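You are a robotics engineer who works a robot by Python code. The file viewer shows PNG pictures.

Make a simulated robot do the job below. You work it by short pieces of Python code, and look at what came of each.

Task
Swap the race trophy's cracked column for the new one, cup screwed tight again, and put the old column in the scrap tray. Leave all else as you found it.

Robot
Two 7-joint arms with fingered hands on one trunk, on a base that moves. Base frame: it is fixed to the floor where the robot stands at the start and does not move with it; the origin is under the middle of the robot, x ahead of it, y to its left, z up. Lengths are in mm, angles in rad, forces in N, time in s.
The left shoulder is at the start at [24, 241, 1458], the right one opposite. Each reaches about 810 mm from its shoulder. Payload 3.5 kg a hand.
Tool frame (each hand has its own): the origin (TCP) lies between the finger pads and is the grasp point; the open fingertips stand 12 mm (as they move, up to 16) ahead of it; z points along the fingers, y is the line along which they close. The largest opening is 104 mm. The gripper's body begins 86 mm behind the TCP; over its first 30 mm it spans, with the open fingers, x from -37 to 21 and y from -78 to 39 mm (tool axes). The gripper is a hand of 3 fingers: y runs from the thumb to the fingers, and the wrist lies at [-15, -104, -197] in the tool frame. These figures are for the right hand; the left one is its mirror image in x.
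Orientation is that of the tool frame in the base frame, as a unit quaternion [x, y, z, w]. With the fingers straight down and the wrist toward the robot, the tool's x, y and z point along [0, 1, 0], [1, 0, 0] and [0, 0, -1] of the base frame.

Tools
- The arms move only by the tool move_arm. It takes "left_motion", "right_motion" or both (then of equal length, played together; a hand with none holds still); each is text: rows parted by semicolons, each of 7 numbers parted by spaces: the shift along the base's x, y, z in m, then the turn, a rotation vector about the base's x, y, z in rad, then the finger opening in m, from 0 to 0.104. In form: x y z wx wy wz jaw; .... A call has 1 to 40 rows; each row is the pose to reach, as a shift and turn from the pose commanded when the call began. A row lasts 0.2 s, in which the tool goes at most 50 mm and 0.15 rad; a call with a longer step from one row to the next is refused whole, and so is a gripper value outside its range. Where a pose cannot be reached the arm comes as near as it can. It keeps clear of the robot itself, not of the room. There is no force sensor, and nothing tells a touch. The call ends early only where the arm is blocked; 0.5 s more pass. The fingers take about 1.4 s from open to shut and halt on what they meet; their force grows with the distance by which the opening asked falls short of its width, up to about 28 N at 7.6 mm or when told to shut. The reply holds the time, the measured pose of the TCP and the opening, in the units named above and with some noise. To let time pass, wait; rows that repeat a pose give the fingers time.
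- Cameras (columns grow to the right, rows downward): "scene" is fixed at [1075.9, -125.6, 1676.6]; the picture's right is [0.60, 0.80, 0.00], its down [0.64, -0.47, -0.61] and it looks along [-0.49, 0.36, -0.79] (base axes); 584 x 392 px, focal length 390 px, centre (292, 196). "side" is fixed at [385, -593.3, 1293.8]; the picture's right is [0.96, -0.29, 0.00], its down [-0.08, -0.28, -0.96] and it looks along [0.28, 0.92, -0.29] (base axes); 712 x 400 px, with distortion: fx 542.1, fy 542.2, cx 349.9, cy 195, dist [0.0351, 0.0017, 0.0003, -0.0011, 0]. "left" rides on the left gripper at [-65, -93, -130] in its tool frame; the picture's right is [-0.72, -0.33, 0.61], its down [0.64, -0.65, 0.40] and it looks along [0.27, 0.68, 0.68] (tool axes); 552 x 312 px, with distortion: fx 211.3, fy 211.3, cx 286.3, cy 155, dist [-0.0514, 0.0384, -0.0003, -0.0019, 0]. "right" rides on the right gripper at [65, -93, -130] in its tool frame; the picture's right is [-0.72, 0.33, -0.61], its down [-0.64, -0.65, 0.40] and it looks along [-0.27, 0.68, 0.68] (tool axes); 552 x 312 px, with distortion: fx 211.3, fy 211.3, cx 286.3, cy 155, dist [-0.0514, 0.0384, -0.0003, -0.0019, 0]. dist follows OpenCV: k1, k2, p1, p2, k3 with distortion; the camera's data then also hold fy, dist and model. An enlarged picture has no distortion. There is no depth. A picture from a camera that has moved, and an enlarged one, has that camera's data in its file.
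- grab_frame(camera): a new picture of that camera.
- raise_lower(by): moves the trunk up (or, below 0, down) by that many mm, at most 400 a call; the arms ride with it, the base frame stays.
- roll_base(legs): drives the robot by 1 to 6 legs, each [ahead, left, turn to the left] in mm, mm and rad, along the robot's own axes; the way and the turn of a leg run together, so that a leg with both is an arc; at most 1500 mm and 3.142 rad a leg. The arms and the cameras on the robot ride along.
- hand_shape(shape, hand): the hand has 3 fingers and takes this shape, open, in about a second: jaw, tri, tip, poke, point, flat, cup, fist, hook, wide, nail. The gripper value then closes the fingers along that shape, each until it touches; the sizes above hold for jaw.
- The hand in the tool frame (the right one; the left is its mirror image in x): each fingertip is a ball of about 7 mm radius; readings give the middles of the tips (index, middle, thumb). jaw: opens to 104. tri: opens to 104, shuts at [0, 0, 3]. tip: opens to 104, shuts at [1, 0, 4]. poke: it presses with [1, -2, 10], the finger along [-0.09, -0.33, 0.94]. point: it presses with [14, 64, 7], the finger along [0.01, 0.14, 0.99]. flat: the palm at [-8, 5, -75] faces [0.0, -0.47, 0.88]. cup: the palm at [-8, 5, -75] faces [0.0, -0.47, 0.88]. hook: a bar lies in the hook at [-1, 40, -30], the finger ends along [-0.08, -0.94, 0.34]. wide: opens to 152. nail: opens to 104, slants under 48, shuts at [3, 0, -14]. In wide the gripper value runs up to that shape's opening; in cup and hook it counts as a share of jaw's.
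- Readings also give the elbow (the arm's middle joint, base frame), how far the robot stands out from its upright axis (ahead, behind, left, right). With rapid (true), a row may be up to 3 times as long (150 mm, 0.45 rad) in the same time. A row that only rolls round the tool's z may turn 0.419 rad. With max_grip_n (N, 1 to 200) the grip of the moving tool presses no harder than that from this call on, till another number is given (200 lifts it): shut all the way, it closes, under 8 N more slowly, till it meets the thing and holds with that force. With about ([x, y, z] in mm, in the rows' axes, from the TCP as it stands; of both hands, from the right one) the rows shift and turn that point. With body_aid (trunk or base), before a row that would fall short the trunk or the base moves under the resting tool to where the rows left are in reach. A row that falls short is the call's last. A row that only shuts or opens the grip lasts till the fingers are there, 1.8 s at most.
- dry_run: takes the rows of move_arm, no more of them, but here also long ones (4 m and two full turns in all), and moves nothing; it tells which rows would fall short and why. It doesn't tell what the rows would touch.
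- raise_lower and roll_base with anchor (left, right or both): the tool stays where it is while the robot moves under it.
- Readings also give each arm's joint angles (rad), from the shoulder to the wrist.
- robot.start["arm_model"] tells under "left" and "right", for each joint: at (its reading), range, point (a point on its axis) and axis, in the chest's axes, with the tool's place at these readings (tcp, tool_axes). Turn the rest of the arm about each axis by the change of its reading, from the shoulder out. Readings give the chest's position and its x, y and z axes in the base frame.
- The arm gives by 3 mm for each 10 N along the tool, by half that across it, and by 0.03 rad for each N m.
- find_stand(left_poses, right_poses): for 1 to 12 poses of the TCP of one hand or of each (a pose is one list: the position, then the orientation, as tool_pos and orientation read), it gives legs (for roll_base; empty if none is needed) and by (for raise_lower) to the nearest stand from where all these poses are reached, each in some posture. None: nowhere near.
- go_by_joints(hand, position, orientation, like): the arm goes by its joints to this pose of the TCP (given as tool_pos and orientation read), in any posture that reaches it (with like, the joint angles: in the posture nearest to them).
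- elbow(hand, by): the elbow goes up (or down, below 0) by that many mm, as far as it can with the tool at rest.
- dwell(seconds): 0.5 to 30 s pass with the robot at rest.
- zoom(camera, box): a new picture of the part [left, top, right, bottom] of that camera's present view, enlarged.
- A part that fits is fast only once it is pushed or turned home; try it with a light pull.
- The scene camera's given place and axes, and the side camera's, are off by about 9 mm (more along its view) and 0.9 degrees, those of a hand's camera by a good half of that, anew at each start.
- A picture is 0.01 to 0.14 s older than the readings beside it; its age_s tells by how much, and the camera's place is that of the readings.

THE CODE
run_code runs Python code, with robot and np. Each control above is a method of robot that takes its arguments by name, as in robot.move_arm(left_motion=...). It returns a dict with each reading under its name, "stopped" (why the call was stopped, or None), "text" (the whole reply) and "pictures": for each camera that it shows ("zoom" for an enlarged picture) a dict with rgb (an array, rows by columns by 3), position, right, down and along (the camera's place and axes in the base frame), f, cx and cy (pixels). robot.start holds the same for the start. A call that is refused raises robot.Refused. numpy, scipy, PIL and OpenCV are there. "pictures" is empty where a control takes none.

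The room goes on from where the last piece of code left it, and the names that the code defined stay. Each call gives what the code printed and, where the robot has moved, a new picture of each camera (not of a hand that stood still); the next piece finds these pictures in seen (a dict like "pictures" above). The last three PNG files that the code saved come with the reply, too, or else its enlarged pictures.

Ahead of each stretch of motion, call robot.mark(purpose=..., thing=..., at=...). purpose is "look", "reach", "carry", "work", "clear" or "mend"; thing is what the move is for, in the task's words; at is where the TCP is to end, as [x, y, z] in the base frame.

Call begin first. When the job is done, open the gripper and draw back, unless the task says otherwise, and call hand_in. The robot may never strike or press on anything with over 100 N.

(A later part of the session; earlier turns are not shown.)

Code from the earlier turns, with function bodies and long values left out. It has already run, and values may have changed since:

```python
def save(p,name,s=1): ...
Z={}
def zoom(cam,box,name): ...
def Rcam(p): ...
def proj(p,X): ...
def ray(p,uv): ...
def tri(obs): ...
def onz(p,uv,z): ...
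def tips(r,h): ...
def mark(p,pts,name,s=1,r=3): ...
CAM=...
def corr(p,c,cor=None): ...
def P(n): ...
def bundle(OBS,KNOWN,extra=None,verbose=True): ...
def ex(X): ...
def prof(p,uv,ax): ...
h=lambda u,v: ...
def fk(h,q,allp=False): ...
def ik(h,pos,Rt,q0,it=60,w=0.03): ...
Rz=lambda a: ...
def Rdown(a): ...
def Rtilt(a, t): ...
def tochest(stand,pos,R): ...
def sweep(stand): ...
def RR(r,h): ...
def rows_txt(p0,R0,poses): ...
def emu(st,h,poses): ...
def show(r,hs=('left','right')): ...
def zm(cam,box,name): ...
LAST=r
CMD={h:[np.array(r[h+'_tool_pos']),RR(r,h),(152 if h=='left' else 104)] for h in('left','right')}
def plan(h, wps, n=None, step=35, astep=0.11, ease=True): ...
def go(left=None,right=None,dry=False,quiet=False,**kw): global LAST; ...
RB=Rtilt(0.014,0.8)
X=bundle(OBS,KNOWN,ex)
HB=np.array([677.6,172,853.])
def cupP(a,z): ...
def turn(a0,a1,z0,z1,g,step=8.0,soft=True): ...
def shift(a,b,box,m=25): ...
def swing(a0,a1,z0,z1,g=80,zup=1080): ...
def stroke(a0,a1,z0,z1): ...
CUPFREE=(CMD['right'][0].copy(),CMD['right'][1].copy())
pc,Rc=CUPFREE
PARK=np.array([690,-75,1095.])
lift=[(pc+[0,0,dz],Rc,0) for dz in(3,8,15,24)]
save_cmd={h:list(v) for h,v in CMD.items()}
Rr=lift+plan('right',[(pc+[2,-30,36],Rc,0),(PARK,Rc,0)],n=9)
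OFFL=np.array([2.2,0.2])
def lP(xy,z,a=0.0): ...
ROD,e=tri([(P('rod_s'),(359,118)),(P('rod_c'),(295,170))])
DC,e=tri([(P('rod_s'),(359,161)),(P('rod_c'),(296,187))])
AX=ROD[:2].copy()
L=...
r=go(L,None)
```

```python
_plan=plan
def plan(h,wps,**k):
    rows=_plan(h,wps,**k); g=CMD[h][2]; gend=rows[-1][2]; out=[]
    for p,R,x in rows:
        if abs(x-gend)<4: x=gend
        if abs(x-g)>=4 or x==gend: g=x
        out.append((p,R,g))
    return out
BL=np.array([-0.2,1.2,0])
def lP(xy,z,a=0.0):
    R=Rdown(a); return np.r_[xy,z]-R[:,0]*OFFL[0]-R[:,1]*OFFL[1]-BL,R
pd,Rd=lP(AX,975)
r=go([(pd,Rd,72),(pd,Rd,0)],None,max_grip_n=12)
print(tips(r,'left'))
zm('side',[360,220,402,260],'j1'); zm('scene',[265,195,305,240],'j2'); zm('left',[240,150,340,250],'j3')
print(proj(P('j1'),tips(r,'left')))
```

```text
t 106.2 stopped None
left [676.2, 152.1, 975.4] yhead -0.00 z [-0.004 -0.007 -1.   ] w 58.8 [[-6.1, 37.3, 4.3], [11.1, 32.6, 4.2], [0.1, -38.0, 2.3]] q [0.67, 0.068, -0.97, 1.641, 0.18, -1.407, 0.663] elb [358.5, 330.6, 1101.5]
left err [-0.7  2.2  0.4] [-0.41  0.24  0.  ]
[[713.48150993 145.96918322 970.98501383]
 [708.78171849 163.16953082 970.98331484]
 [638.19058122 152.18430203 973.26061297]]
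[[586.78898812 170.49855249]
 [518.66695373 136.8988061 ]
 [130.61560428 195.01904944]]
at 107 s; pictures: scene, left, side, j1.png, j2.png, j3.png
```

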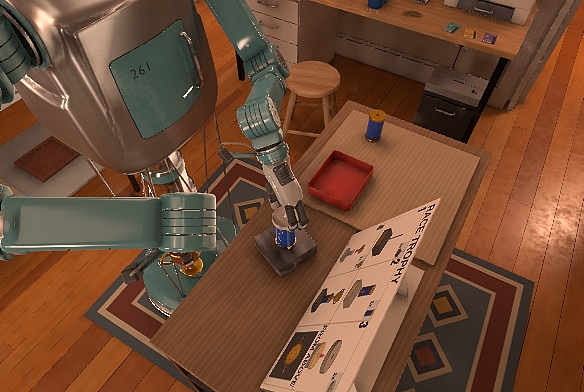

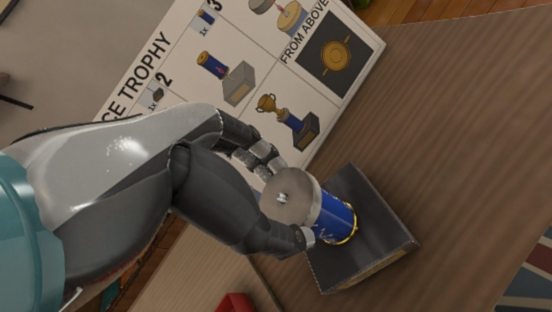

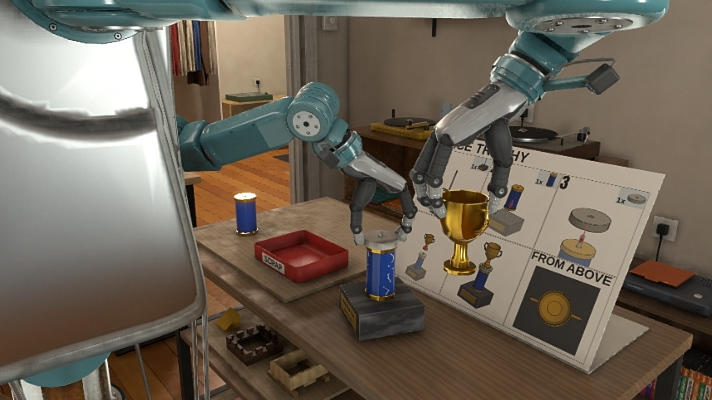

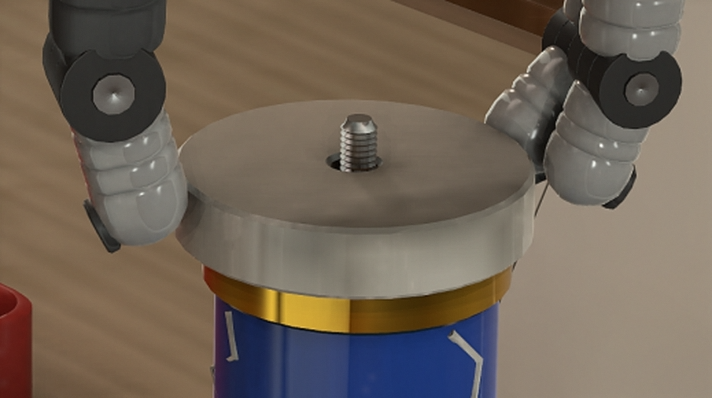

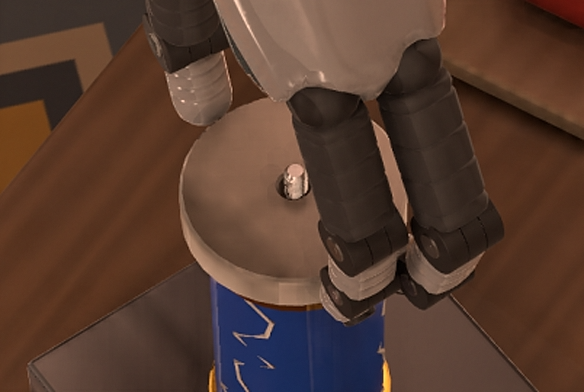

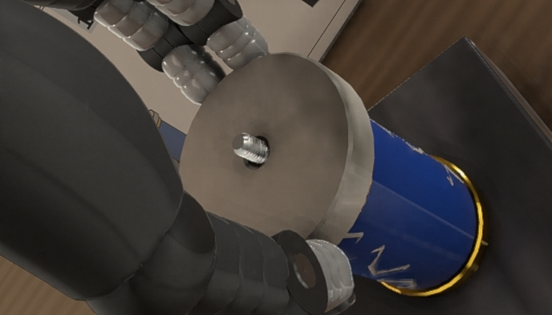

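```python
pd=pd+[0.3,-0.5,-2.4]
r=go([(pd,Rd,0)]*4,None,max_grip_n=15)
print(tips(r,'left'))
zm('side',[360,220,402,260],'j1'); zm('scene',[265,195,305,240],'j2'); zm('left',[240,150,340,250],'j3')
```

```text
t 107.9 stopped None
left [677.3, 150.5, 974.1] yhead -0.00 z [-0.003 -0.008 -1.   ] w 49.4 [[-5.9, 29.7, 3.3], [10.8, 30.6, 3.9], [-0.2, -33.9, 3.3]] q [0.668, 0.066, -0.97, 1.634, 0.18, -1.4, 0.661] elb [356.6, 329.9, 1102.1]
left err [0.1 1.1 1.5] [-0.49  0.16  0.  ]
[[706.99061695 144.57185086 970.76618646]
 [707.88871562 161.26614685 970.02194179]
 [643.39080301 150.27240902 970.89772556]]
at 108 s; pictures: scene, left, side, j1.png, j2.png, j3.png
```

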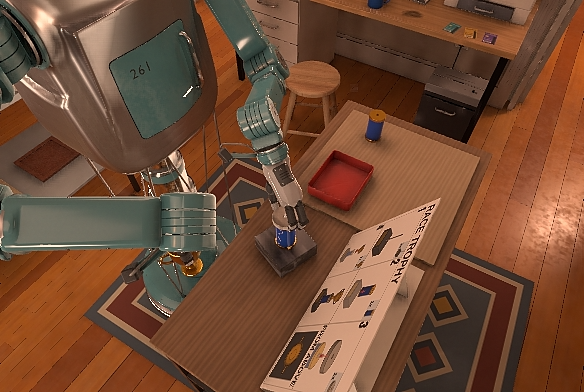

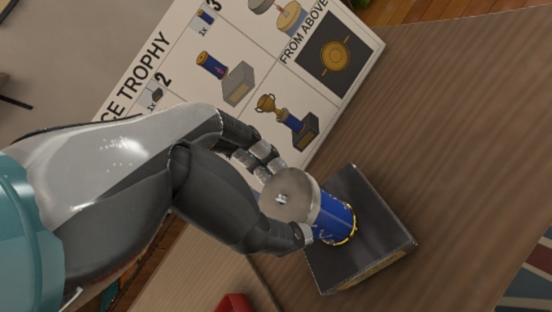

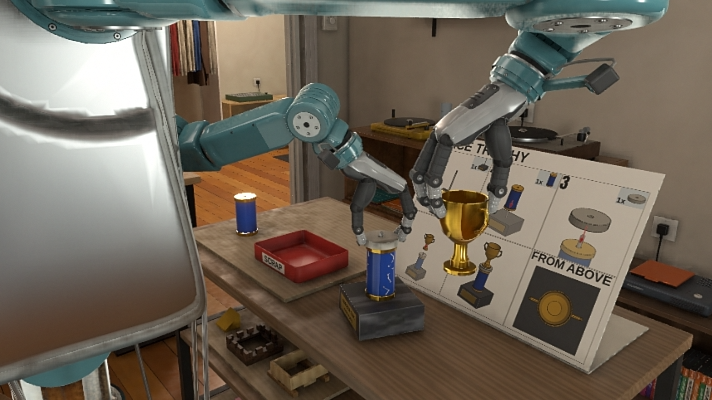

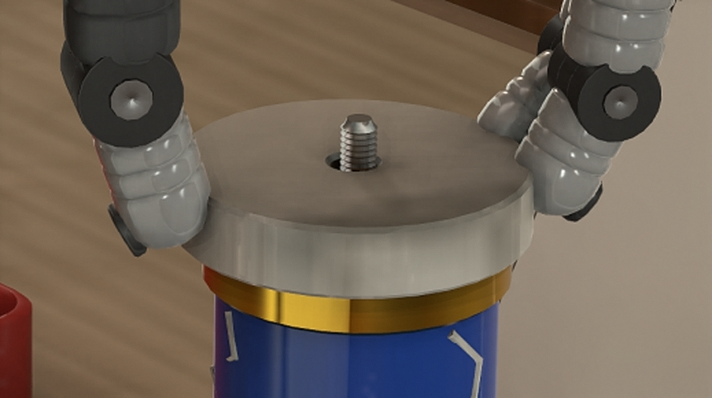

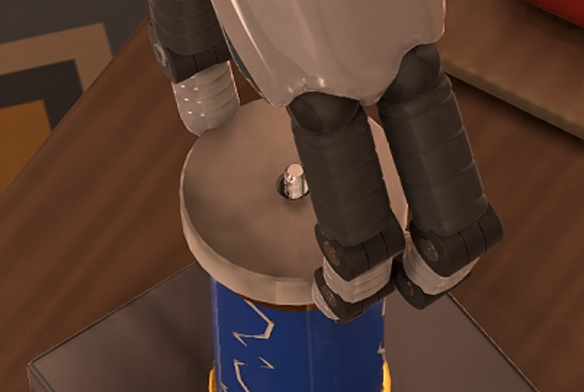

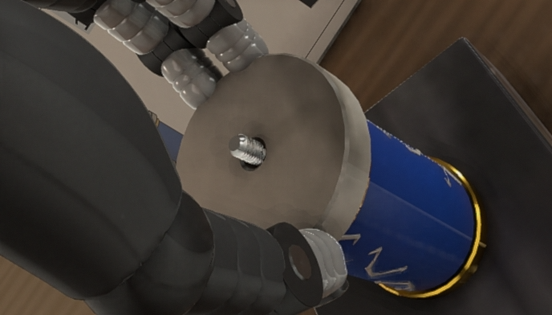

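```python
DISC0=pd.copy()
SPOT=np.array([677.,260.])
robot.mark(purpose='carry',thing='disc',at=[677,258,838])
r=go([(pd+[0,0,dz],Rd,0) for dz in(3,8,15,22)],None)
zm('side',[355,205,410,260],'j1'); zm('scene',[260,185,310,240],'j2'); zm('left',[240,150,340,250],'j4')
```

```text
t 109.1 stopped None
left [675.9, 151.5, 994.4] yhead -0.00 z [-0.001 -0.007 -1.   ] w 48.7 [[-5.9, 29.7, 3.3], [10.8, 30.6, 3.9], [-0.2, -33.9, 3.3]] q [0.689, 0.059, -0.956, 1.672, 0.195, -1.457, 0.656] elb [360.6, 326.1, 1105.4]
left err [-1.3  2.1 -0.2] [-0.41  0.08  0.  ]
at 109 s; pictures: scene, left, side, j1.png, j2.png, j4.png
```

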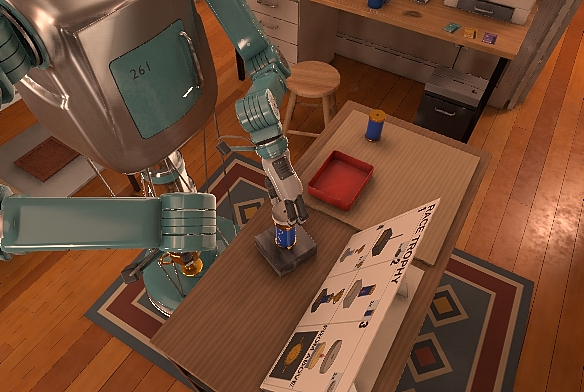

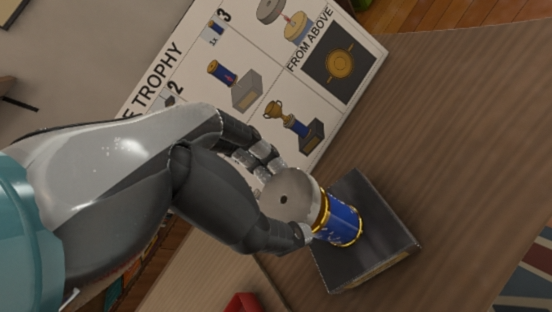

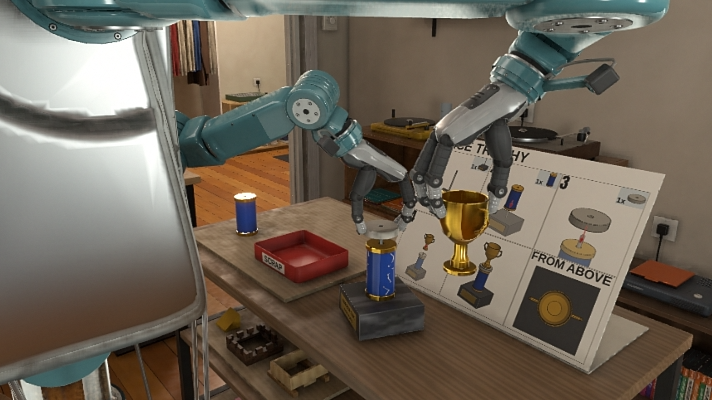

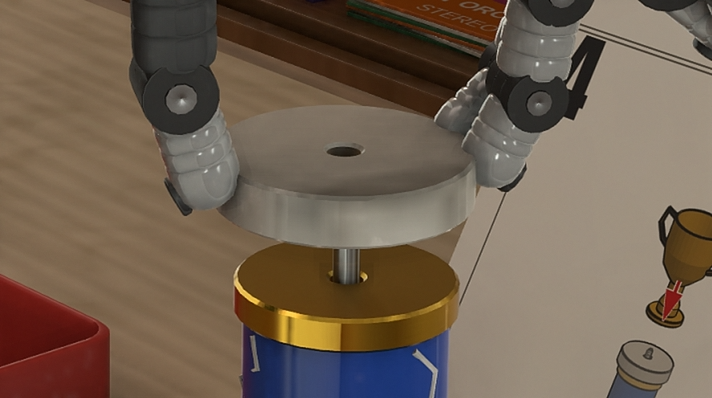

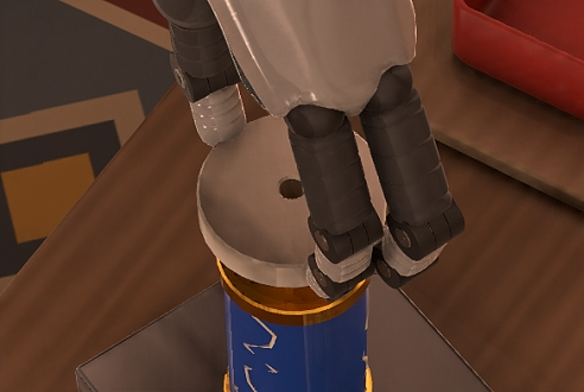

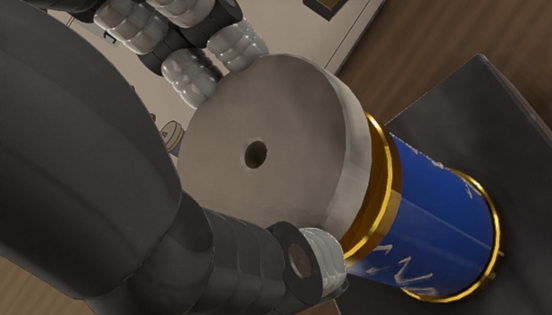

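```python
dxy=SPOT-AX
PS=np.r_[DISC0[:2]+dxy,837.3]
L=plan('left',[(DISC0+[0,8,34],Rd,0),(DISC0+[0,70,32],Rd,0),(np.r_[PS[:2],940],Rd,0),(PS+[0,0,12],Rd,0)],step=30)+[(PS+[0,0,5],Rd,0),(PS,Rd,0)]
go(L,None,dry=True)
r=go(L,None)
zm('scene',[285,200,335,250],'k2'); zm('left',[240,150,340,250],'k3'); zm('side',[345,255,420,315],'k1')
print(shift('j4','k3',(230,120,290,190)))
```

```text
11 rows: every row is in reach
left fingertips at the last pose, as now bent (base frame): [[706.0, 252.0, 833.0], [707.0, 269.0, 833.0], [642.0, 258.0, 834.0]]
t 111.5 stopped None
left [676.1, 257.6, 838.0] yhead -0.00 z [-0.003 -0.008 -1.   ] w 48.5 [[-5.9, 29.7, 3.3], [10.8, 30.6, 3.9], [-0.2, -33.9, 3.3]] q [0.545, 0.215, -0.894, 1.3, 0.241, -0.897, 0.48] elb [315.3, 361.7, 1082.2]
left err [-1.2  1.5  0.7] [-0.49  0.16  0.  ]
(-1.14, 1.08, 0.95)
at 111 s; pictures: scene, left, side, k2.png, k3.png, k1.png
```

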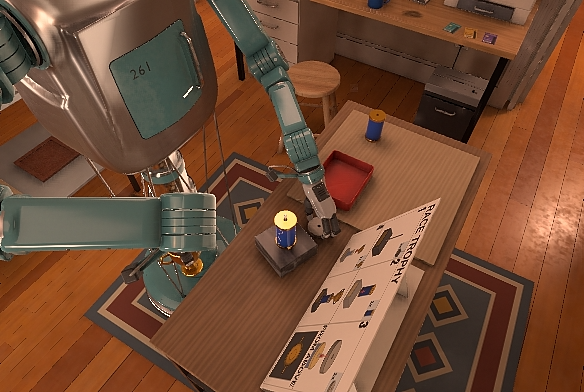

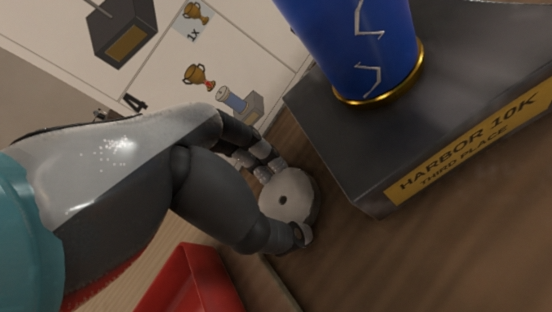

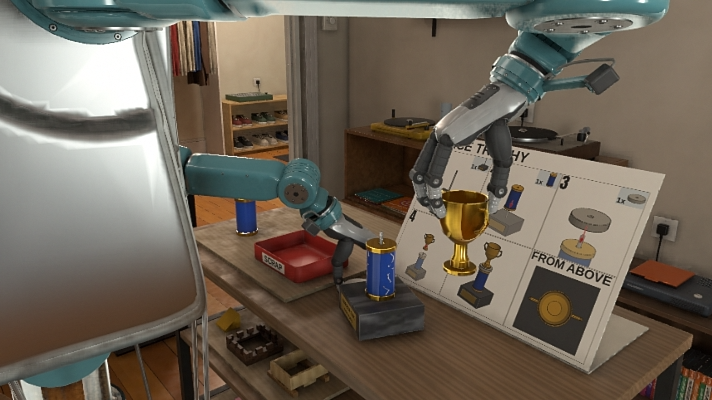

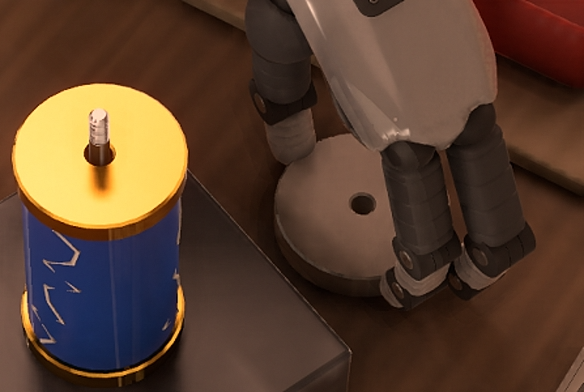

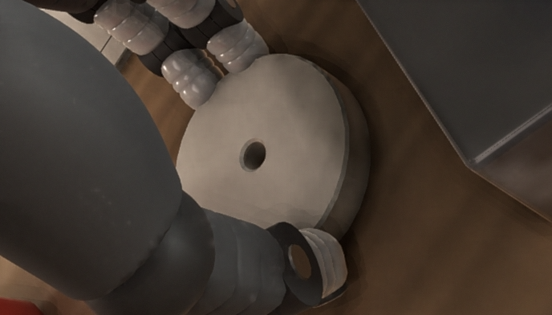

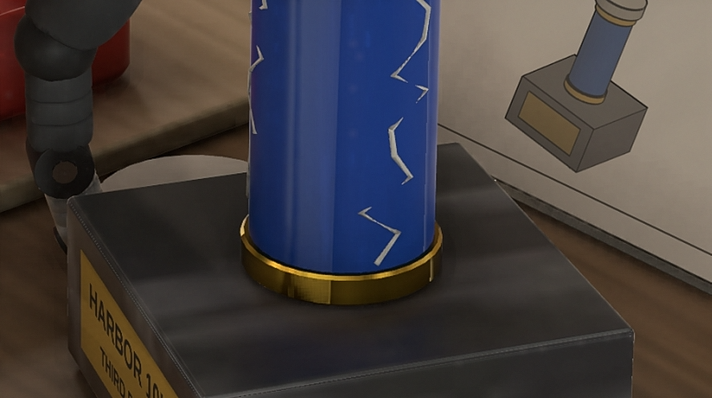

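```python
robot.mark(purpose='reach',thing='cracked column',at=[AX[0],AX[1]-2,941])
BL=np.array([-0.6,1.6,0])
pcol,Rd=lP(AX,941)
CMD['left'][2]=80
L=[(PS,Rd,80)]+plan('left',[(PS+[0,0,30],Rd,80),(np.r_[PS[0],240,940],Rd,80),(np.r_[pcol[0],175,968],Rd,80),(pcol+[0,0,10],Rd,80),(pcol,Rd,72)],step=28)
r=go(L,None)
zm('scene',[285,200,345,255],'disc_sc'); 
r=go([(pcol,Rd,0)],None,max_grip_n=20)
print(tips(r,'left'))
zm('side',[335,205,430,315],'l1'); zm('left',[220,130,380,270],'l3')
```

```text
t 115.0 stopped None
left [676.5, 148.3, 940.8] yhead -0.00 z [-0.004 -0.007 -1.   ] w 71.2 [[-5.6, 41.8, 4.5], [11.4, 43.2, 3.2], [0.0, -40.9, 3.3]] q [0.609, 0.049, -0.969, 1.56, 0.124, -1.307, 0.646] elb [343.2, 317.6, 1090.6]
left err [-0.8 -1.2 -0.2] [-0.41  0.24  0.  ]
t 117.0 stopped None
left [677.0, 147.9, 940.4] yhead -0.00 z [-0.004 -0.007 -1.   ] w 38.1 [[-6.6, 24.2, 3.5], [10.9, 26.1, 4.3], [-0.6, -27.6, 3.1]] q [0.609, 0.049, -0.969, 1.559, 0.124, -1.307, 0.646] elb [343.8, 316.9, 1090.1]
left err [-0.3 -1.6 -0.6] [-0.41  0.24  0.  ]
[[701.18502993 141.27504989 936.84410867]
 [703.08135569 158.76892614 935.91231351]
 [649.38710352 147.27850587 937.42146122]]
at 117 s; pictures: scene, left, side, disc_sc.png, l1.png, l3.png
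```

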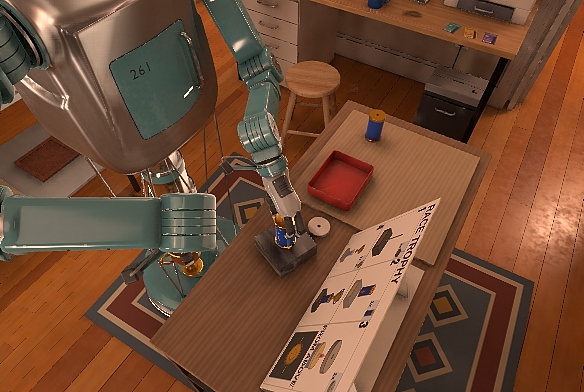

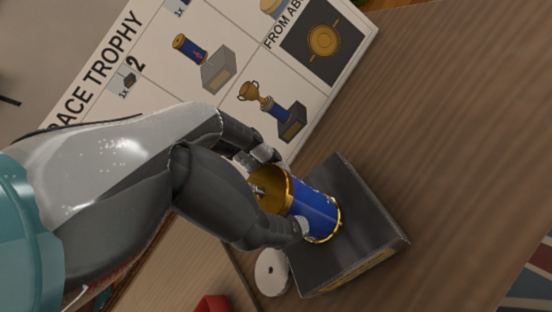

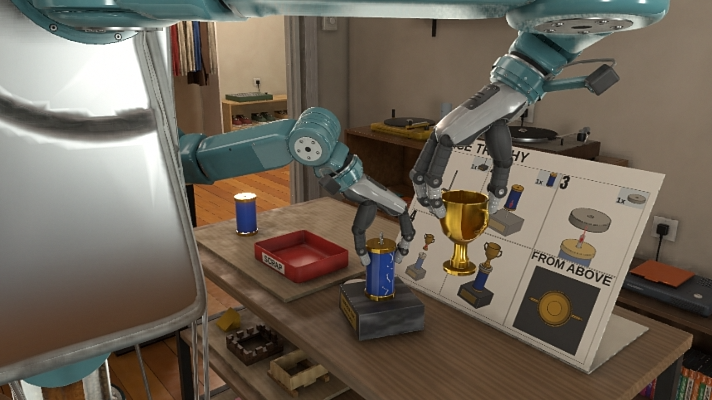

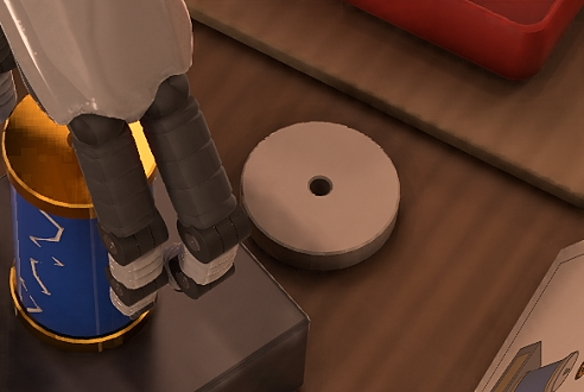

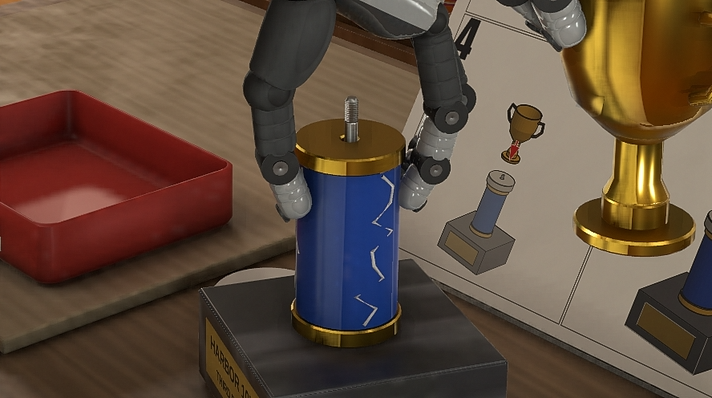

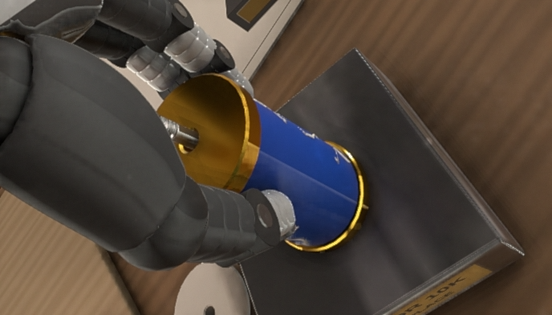

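```python
print('disc',onz(P('disc_sc'),(320,186),838.5))
print(tri([(P('l1'),(350,137)),(P('l3'),(186,143))]), tri([(P('l1'),(351,99)),(P('l3'),(157,122))]))
robot.mark(purpose='carry',thing='cracked column',at=[598,396,906])
pl=pcol+[0.3,1.8,0]
r=go([(pl+[0,0,dz],Rd,0) for dz in(3,10,22,38,56,74,92,108,120,126)],None)
zm('side',[335,150,430,315],'m1'); zm('left',[220,130,380,270],'m3'); zm('scene',[250,170,330,270],'m2')
```

```text
disc [675.89421664 259.15159873 838.5       ]
(array([677.58102442, 155.48569495, 962.06161585]), [0.3, 0.3]) (array([675.17494418, 150.15020909, 981.72230677]), [0.3, 0.3])
t 119.5 stopped None
left [676.0, 153.5, 1067.8] yhead -0.00 z [-0.003 -0.008 -1.   ] w 34.8 [[-7.5, 23.3, 4.1], [10.9, 26.1, 4.3], [0.5, -27.2, 3.2]] q [0.817, 0.044, -0.913, 1.773, 0.295, -1.651, 0.668] elb [388.3, 334.7, 1134.8]
left err [-1.6  2.2  0.8] [-0.49  0.16  0.  ]
at 120 s; pictures: scene, left, side, m1.png, m3.png, m2.png
```

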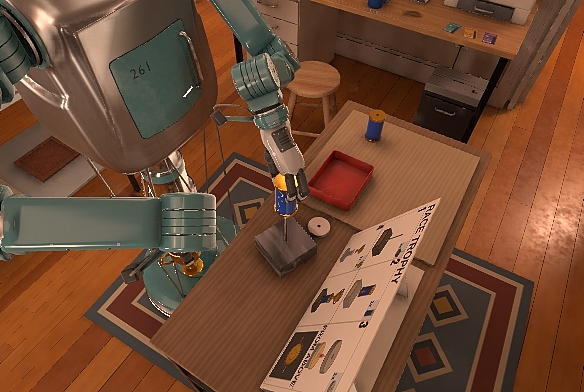

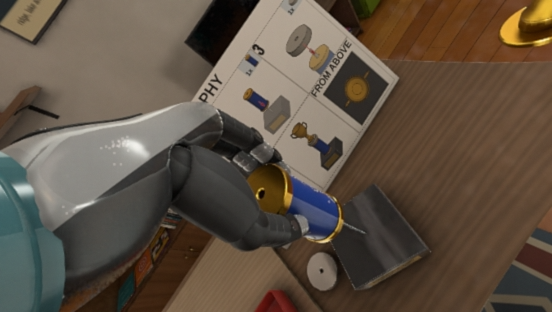

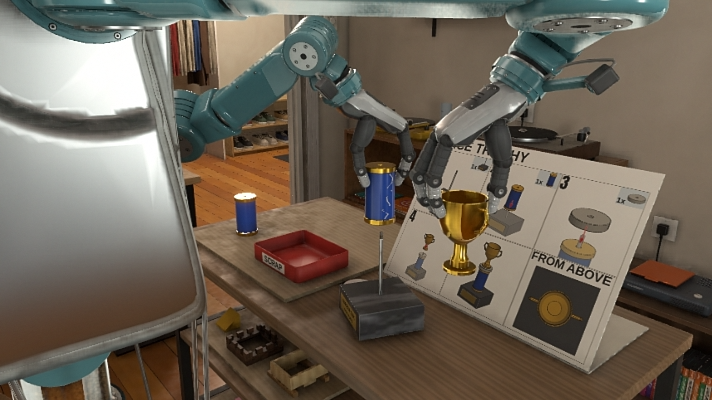

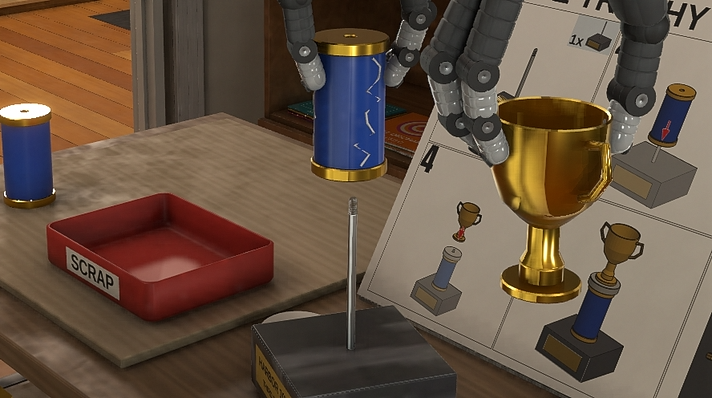

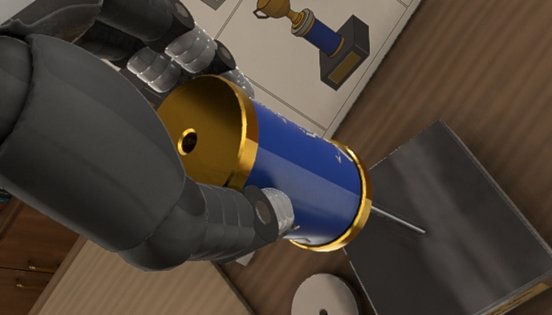

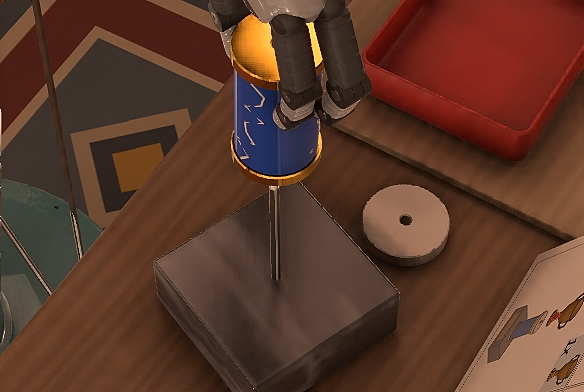

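```python
Z['oldcol_l']=Z['m3'];CAM['oldcol_l']='left'
PT=np.array([599.,395,904.3])
p0=CMD['left'][0]
L=plan('left',[(p0+[-10,45,2],Rd,0),([620,320,1020],Rd,0),([600,390,960],Rd,0),(PT+[0,0,14],Rd,0)],step=36)+[(PT+[0,0,5],Rd,0),(PT,Rd,0)]
go(L,None,dry=True)
r=go(L,None)
zm('side',[250,185,350,290],'n1'); zm('left',[220,130,380,270],'n3'); zm('scene',[300,135,385,215],'n2')
print(shift('m3','n3',(170,110,250,170)))
```

```text
12 rows: every row is in reach
left fingertips at the last pose, as now bent (base frame): [[621.0, 390.0, 900.0], [624.0, 408.0, 900.0], [571.0, 397.0, 901.0]]
t 122.2 stopped None
left [597.7, 396.4, 906.0] yhead -0.00 z [-0.001 -0.007 -1.   ] w 34.8 [[-7.5, 23.3, 4.1], [11.3, 25.2, 4.7], [0.5, -27.2, 3.2]] q [0.436, 0.681, -0.714, 1.728, 0.572, -0.972, 0.328] elb [218.5, 466.3, 1119.7]
left err [-1.3  1.4  1.7] [-0.41  0.08  0.  ]
(1.71, -1.29, 0.74)
at 122 s; pictures: scene, left, side, n1.png, n3.png, n2.png
```

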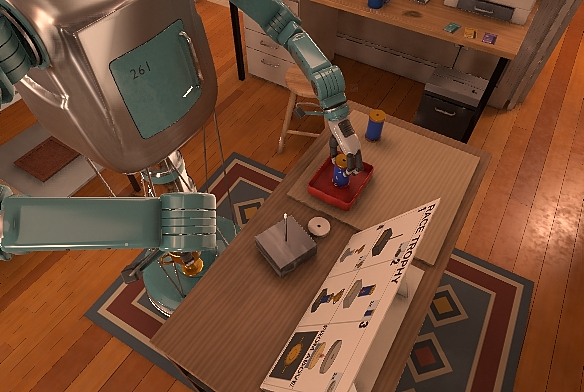

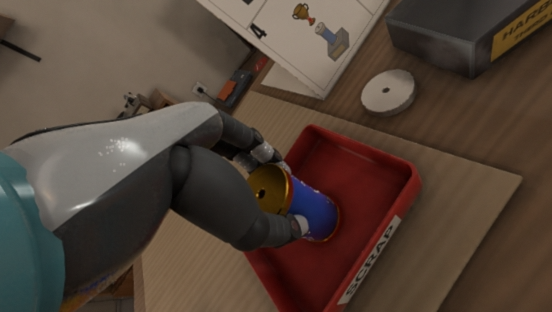

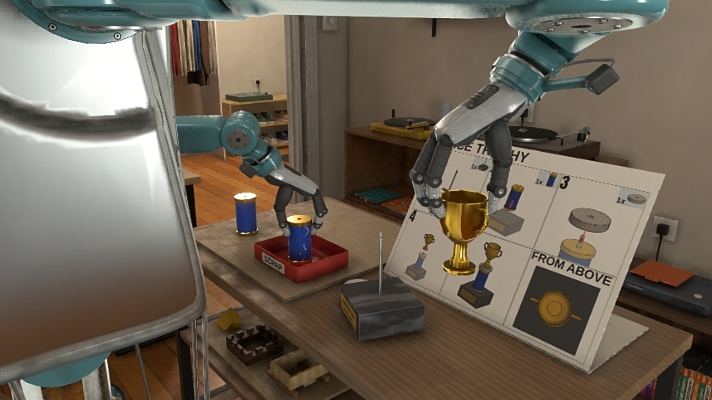

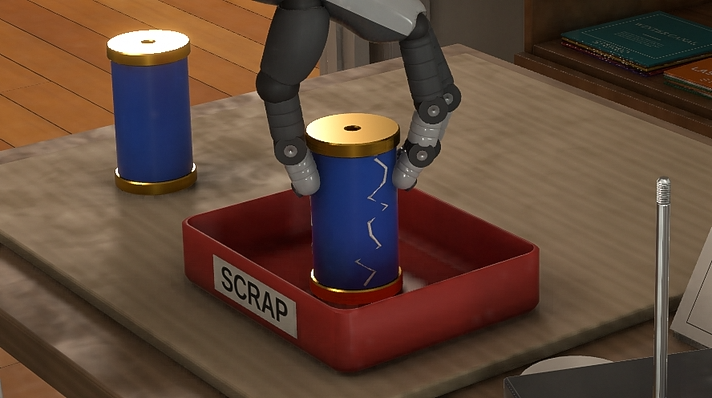

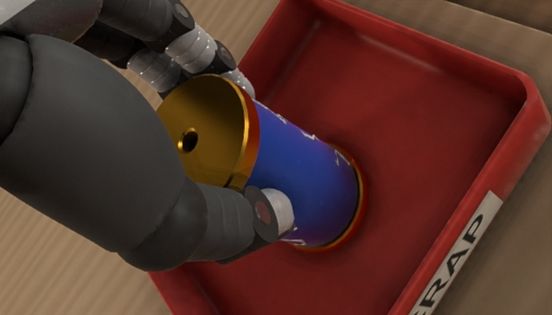

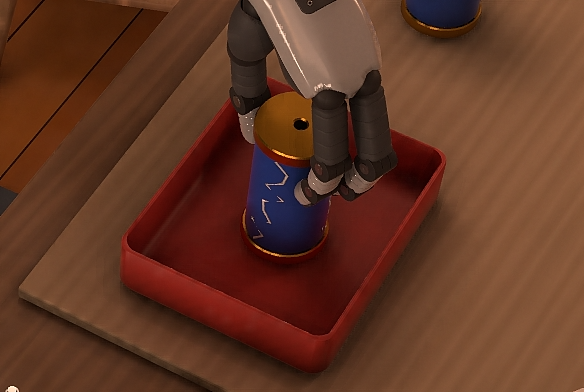

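```python
OC,e=tri([(P('n1'),(352,128)),(P('n2'),(301,124))]); print('old col top',OC,e, 'TCP',LAST['left_tool_pos'], 'left cam',proj(P('n3'),[OC]))
zm('side',[355,222,405,305],'rod_s2'); zm('scene',[262,205,312,260],'rod_c2')
NEW=X['newtop'].copy()
robot.mark(purpose='reach',thing='new column',at=[NEW[0],NEW[1]-2,903])
BL=np.array([-1.0,1.5,0.5])
pn,Rd=lP(NEW[:2],903)
CMD['left'][2]=78
L=[(PT,Rd,78)]+plan('left',[(PT+[0,3,45],Rd,78),([580,440,975],Rd,78),([530,570,975],Rd,78),(pn+[0,0,45],Rd,78),(pn,Rd,78)],step=34)
r=go(L,None)
zm('side',[215,160,285,240],'o1'); zm('left',[220,130,380,270],'o3')
print(tips(r,'left'), proj(P('o3'),[NEW]))
```

```text
old col top [597.74647638 401.45358344 927.95280661] [0.2, 0.2] TCP [597.7, 396.4, 906.0] left cam [[191.11161433 141.63157773]]
t 126.4 stopped None
left [515.6, 600.9, 899.8] yhead -0.00 z [-0.003 -0.008 -1.   ] w 78.0 [[-6.1, 45.8, 3.9], [11.1, 45.5, 3.7], [-0.7, -47.4, 3.9]] q [0.363, 0.986, -0.518, 1.358, 1.309, -0.735, -0.421] elb [164.8, 518.8, 1177.5]
left err [-2.2  2.1 -2.7] [-0.49  0.16  0.  ]
[[561.38885766 594.76657297 895.82236411]
 [561.08921816 611.96765448 895.87723878]
 [468.18916574 600.16749723 896.04018153]] [[195.99899299 129.89452555]]
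at 126 s; pictures: scene, left, side, rod_c2.png, o1.png, o3.png
```

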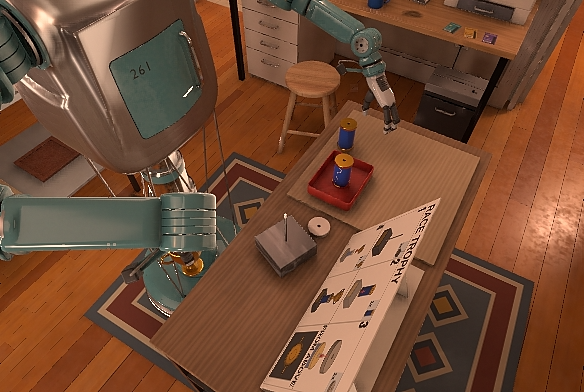

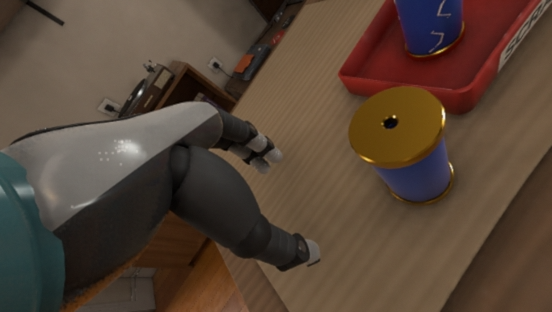

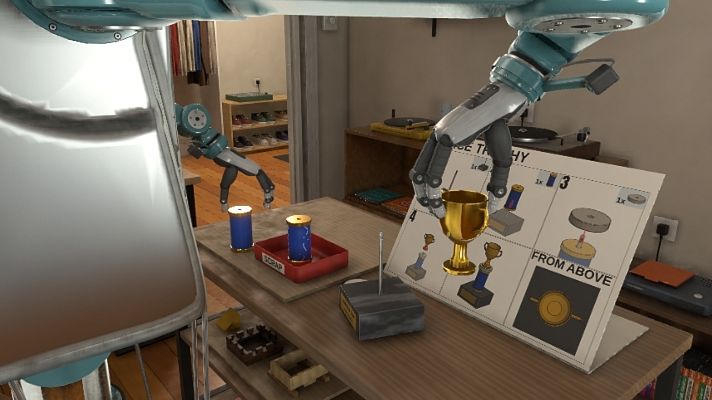

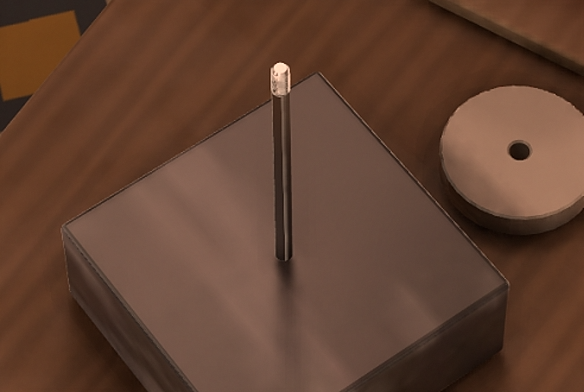

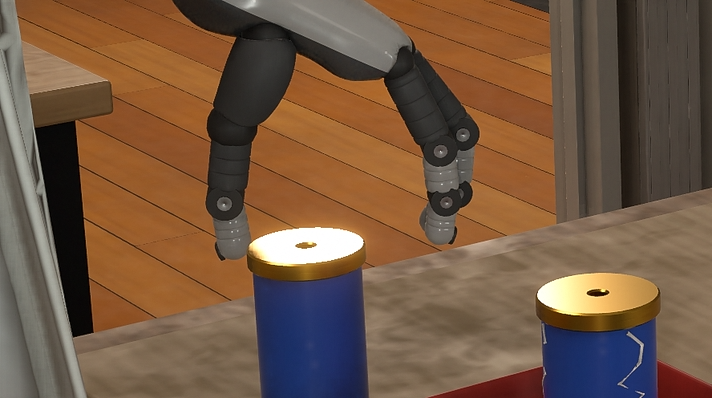

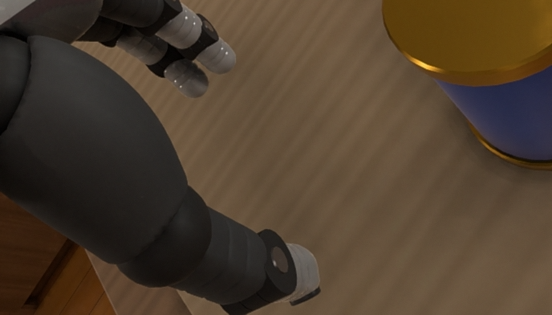

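```python
zm('scene',[320,105,385,195],'p2'); zm('side',[215,195,275,260],'p1'); zm('left',[335,70,475,215],'p3')
```

```text
at 126 s; pictures: p2.png, p1.png, p3.png
```

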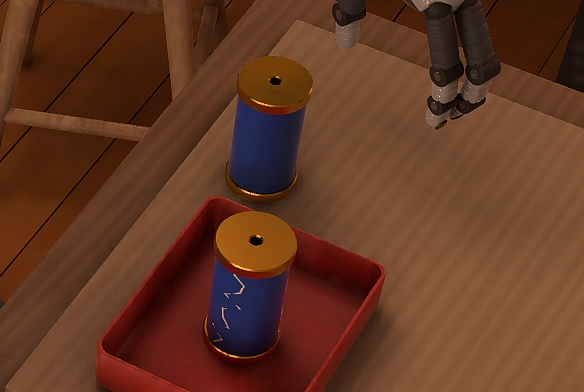

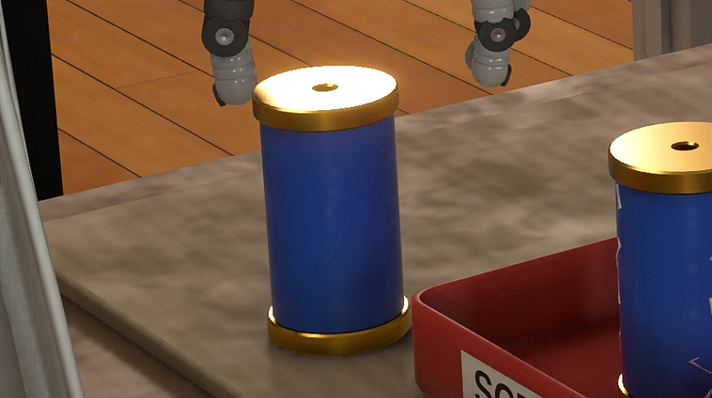

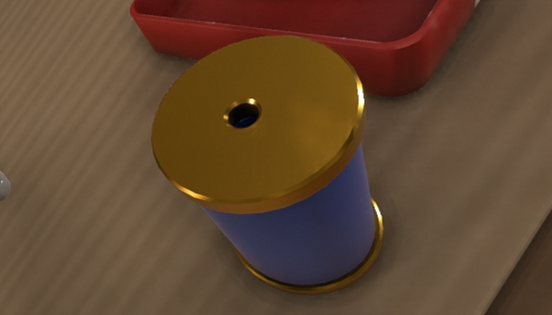

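```python
NEW2,e=tri([(P('p1'),(325,87)),(P('p2'),(275,81)),(P('p3'),(243,113))]); print(NEW2,e)
print(tri([(P('p1'),(325,87)),(P('p2'),(275,81))]))
print('old col',tri([(P('p1'),(684,146)),(P('p2'),(256,240))]))
print('tray corner now',onz(P('p2'),(212,198),869),'was',onz(P('sc_tray'),(241,165),869))
zm('side',[355,222,405,305],'rod_s3'); zm('scene',[262,205,312,260],'rod_c3')
print(shift('rod_s2','rod_s3',(320,20,400,380)),shift('rod_c2','rod_c3',(240,40,570,300)))
tp=tips(LAST,'left'); print(proj(P('p1'),tp),proj(P('p2'),tp))
```

```text
[494.25878389 510.16898213 923.2595861 ] [0.5, 0.9, 0.6]
(array([494.44495603, 508.80702677, 923.9355933 ]), [0.4, 0.4])
old col (array([597.07987989, 401.643626  , 927.94663001]), [0.1, 0.1])
tray corner now [513.76095367 444.63487659 869.        ] was [514.40633988 445.10315949 869.        ]
(-0.0, -0.0, 1.0) (0.0, -0.02, 0.99)
[[482.09493846  72.80110598]
 [473.99676994  59.31055397]
 [228.73870949  91.06811912]] [[432.94766391 115.30050783]
 [450.92929572 104.54032118]
 [343.35495528  37.59736025]]
at 126 s; pictures: rod_s3.png, rod_c3.png
```

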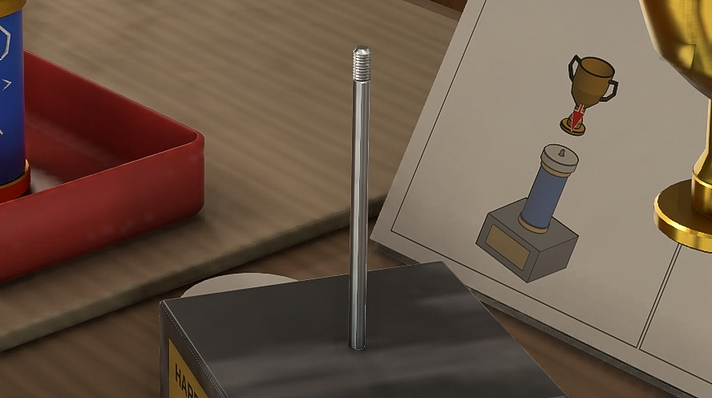

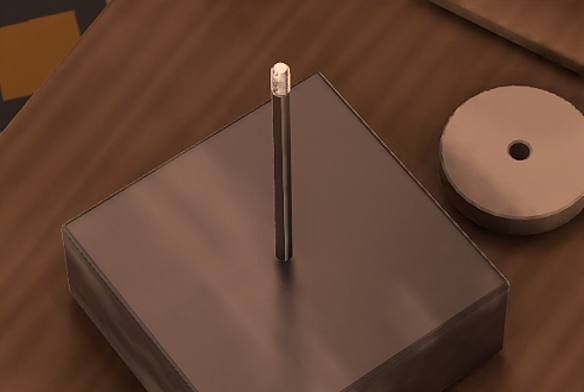

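```python
NEW=np.array([494.3,509.6,923.6])
robot.mark(purpose='reach',thing='new column',at=[NEW[0],NEW[1]-2,903])
BL=np.array([-1.0,1.0,0.0])
pn,Rd=lP(NEW[:2],902.6)
L=plan('left',[([pn[0]+1.5,568,906],Rd,78),(pn,Rd,78)],n=6)
r=go(L,None)
zm('left',[220,130,380,270],'o3'); zm('side',[205,170,285,260],'o1')
print(proj(P('o3'),[NEW]))
```

```text
t 127.9 stopped None
left [495.1, 507.6, 901.2] yhead -0.00 z [-0.003 -0.006 -1.   ] w 78.0 [[-6.1, 45.8, 3.9], [11.1, 45.5, 3.7], [-0.7, -47.4, 3.9]] q [0.138, 1.044, -0.494, 1.772, 0.92, -0.707, 0.082] elb [122.5, 510.5, 1177.1]
left err [ 0.   1.2 -1.4] [-0.32  0.16  0.  ]
[[196.72672132 138.69404689]]
at 128 s; pictures: scene, left, side, o3.png, o1.png
```

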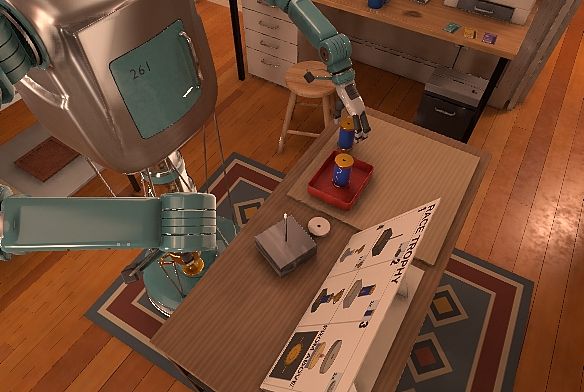

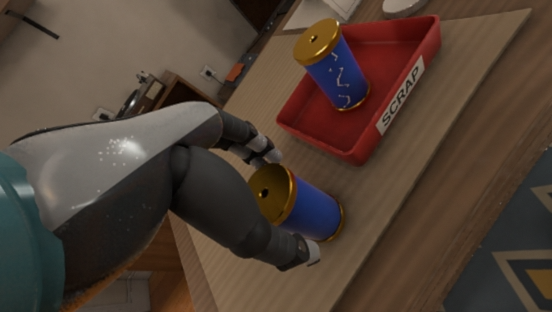

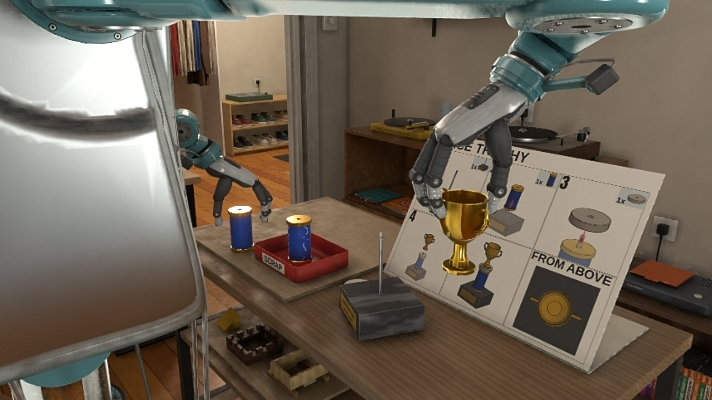

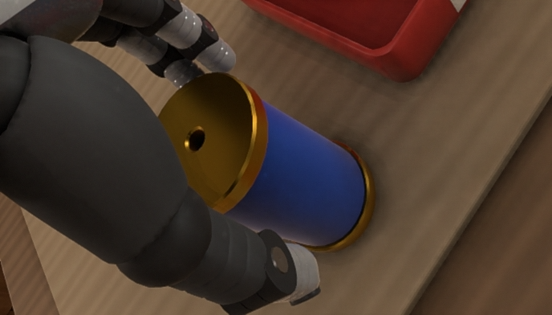

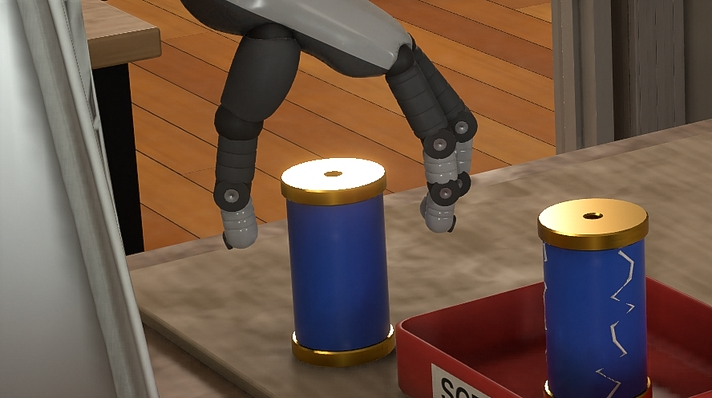

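```python
pn=pn+[-0.3,-0.3,0]
r=go([(pn,Rd,60),(pn,Rd,0),(pn,Rd,0)],None,max_grip_n=20)
print(tips(r,'left'))
zm('left',[220,130,380,270],'o3'); zm('side',[205,170,285,260],'o1')
```

```text
t 130.3 stopped None
left [495.4, 507.3, 901.4] yhead -0.00 z [-0.006 -0.008 -1.   ] w 37.7 [[-7.2, 24.6, 3.8], [11.2, 26.8, 4.5], [-0.9, -27.0, 2.8]] q [0.136, 1.045, -0.494, 1.77, 0.927, -0.703, 0.077] elb [121.7, 516.9, 1174.7]
left err [ 0.6  1.2 -1.2] [-0.49  0.32  0.  ]
[[519.97828041 500.06742061 897.52212331]
 [522.17384318 518.46076477 896.65356438]
 [468.38461255 506.37691883 898.76053751]]
at 130 s; pictures: scene, left, side, o3.png, o1.png
```

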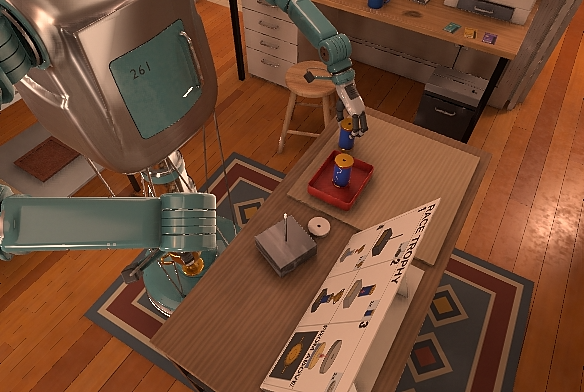

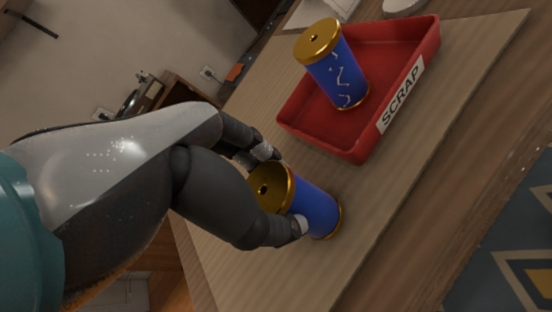

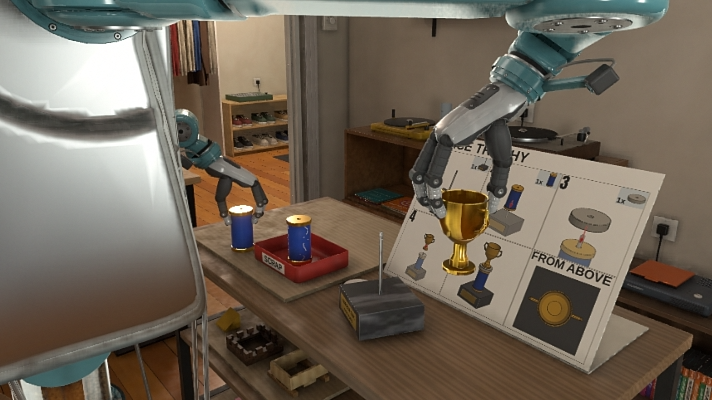

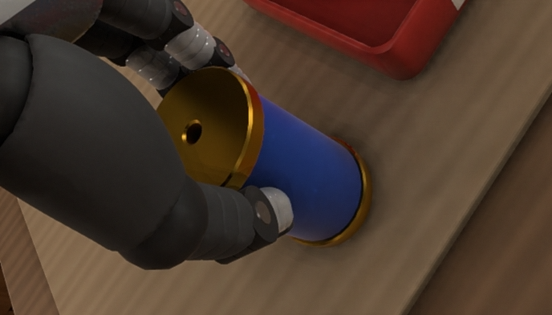

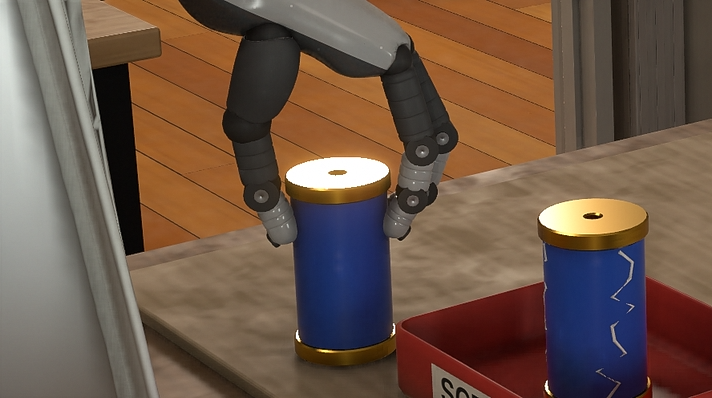

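```python
PA=np.array([677.4,150.2,1058.])
robot.mark(purpose='carry',thing='new column',at=[677,151,941])
L=plan('left',[(pn+[0,0,35],Rd,0),([505,495,1010],Rd,0),([570,390,1062],Rd,0),([655,210,1078],Rd,0),(PA+[0,0,10],Rd,0)],step=36)+[(PA+[0,0,3],Rd,0),(PA,Rd,0)]
go(L,None,dry=True)
r=go(L,None)
zm('side',[350,160,412,245],'q1'); zm('scene',[258,170,312,228],'q2'); zm('left',[220,130,380,270],'q3')
```

```text
18 rows: every row is in reach
left fingertips at the last pose, as now bent (base frame): [[701.0, 145.0, 1053.0], [703.0, 163.0, 1053.0], [649.0, 152.0, 1054.0]]
t 134.3 stopped None
left [676.5, 153.3, 1057.2] yhead -0.00 z [-0.006 -0.006 -1.   ] w 36.3 [[-7.2, 24.6, 3.8], [12.3, 25.7, 4.1], [-0.9, -27.0, 2.8]] q [0.86, 0.089, -0.993, 1.765, 0.344, -1.604, 0.745] elb [391.9, 350.6, 1140.5]
left err [-0.9  3.1 -0.8] [-0.32  0.32  0.  ]
at 134 s; pictures: scene, left, side, q1.png, q2.png, q3.png
```

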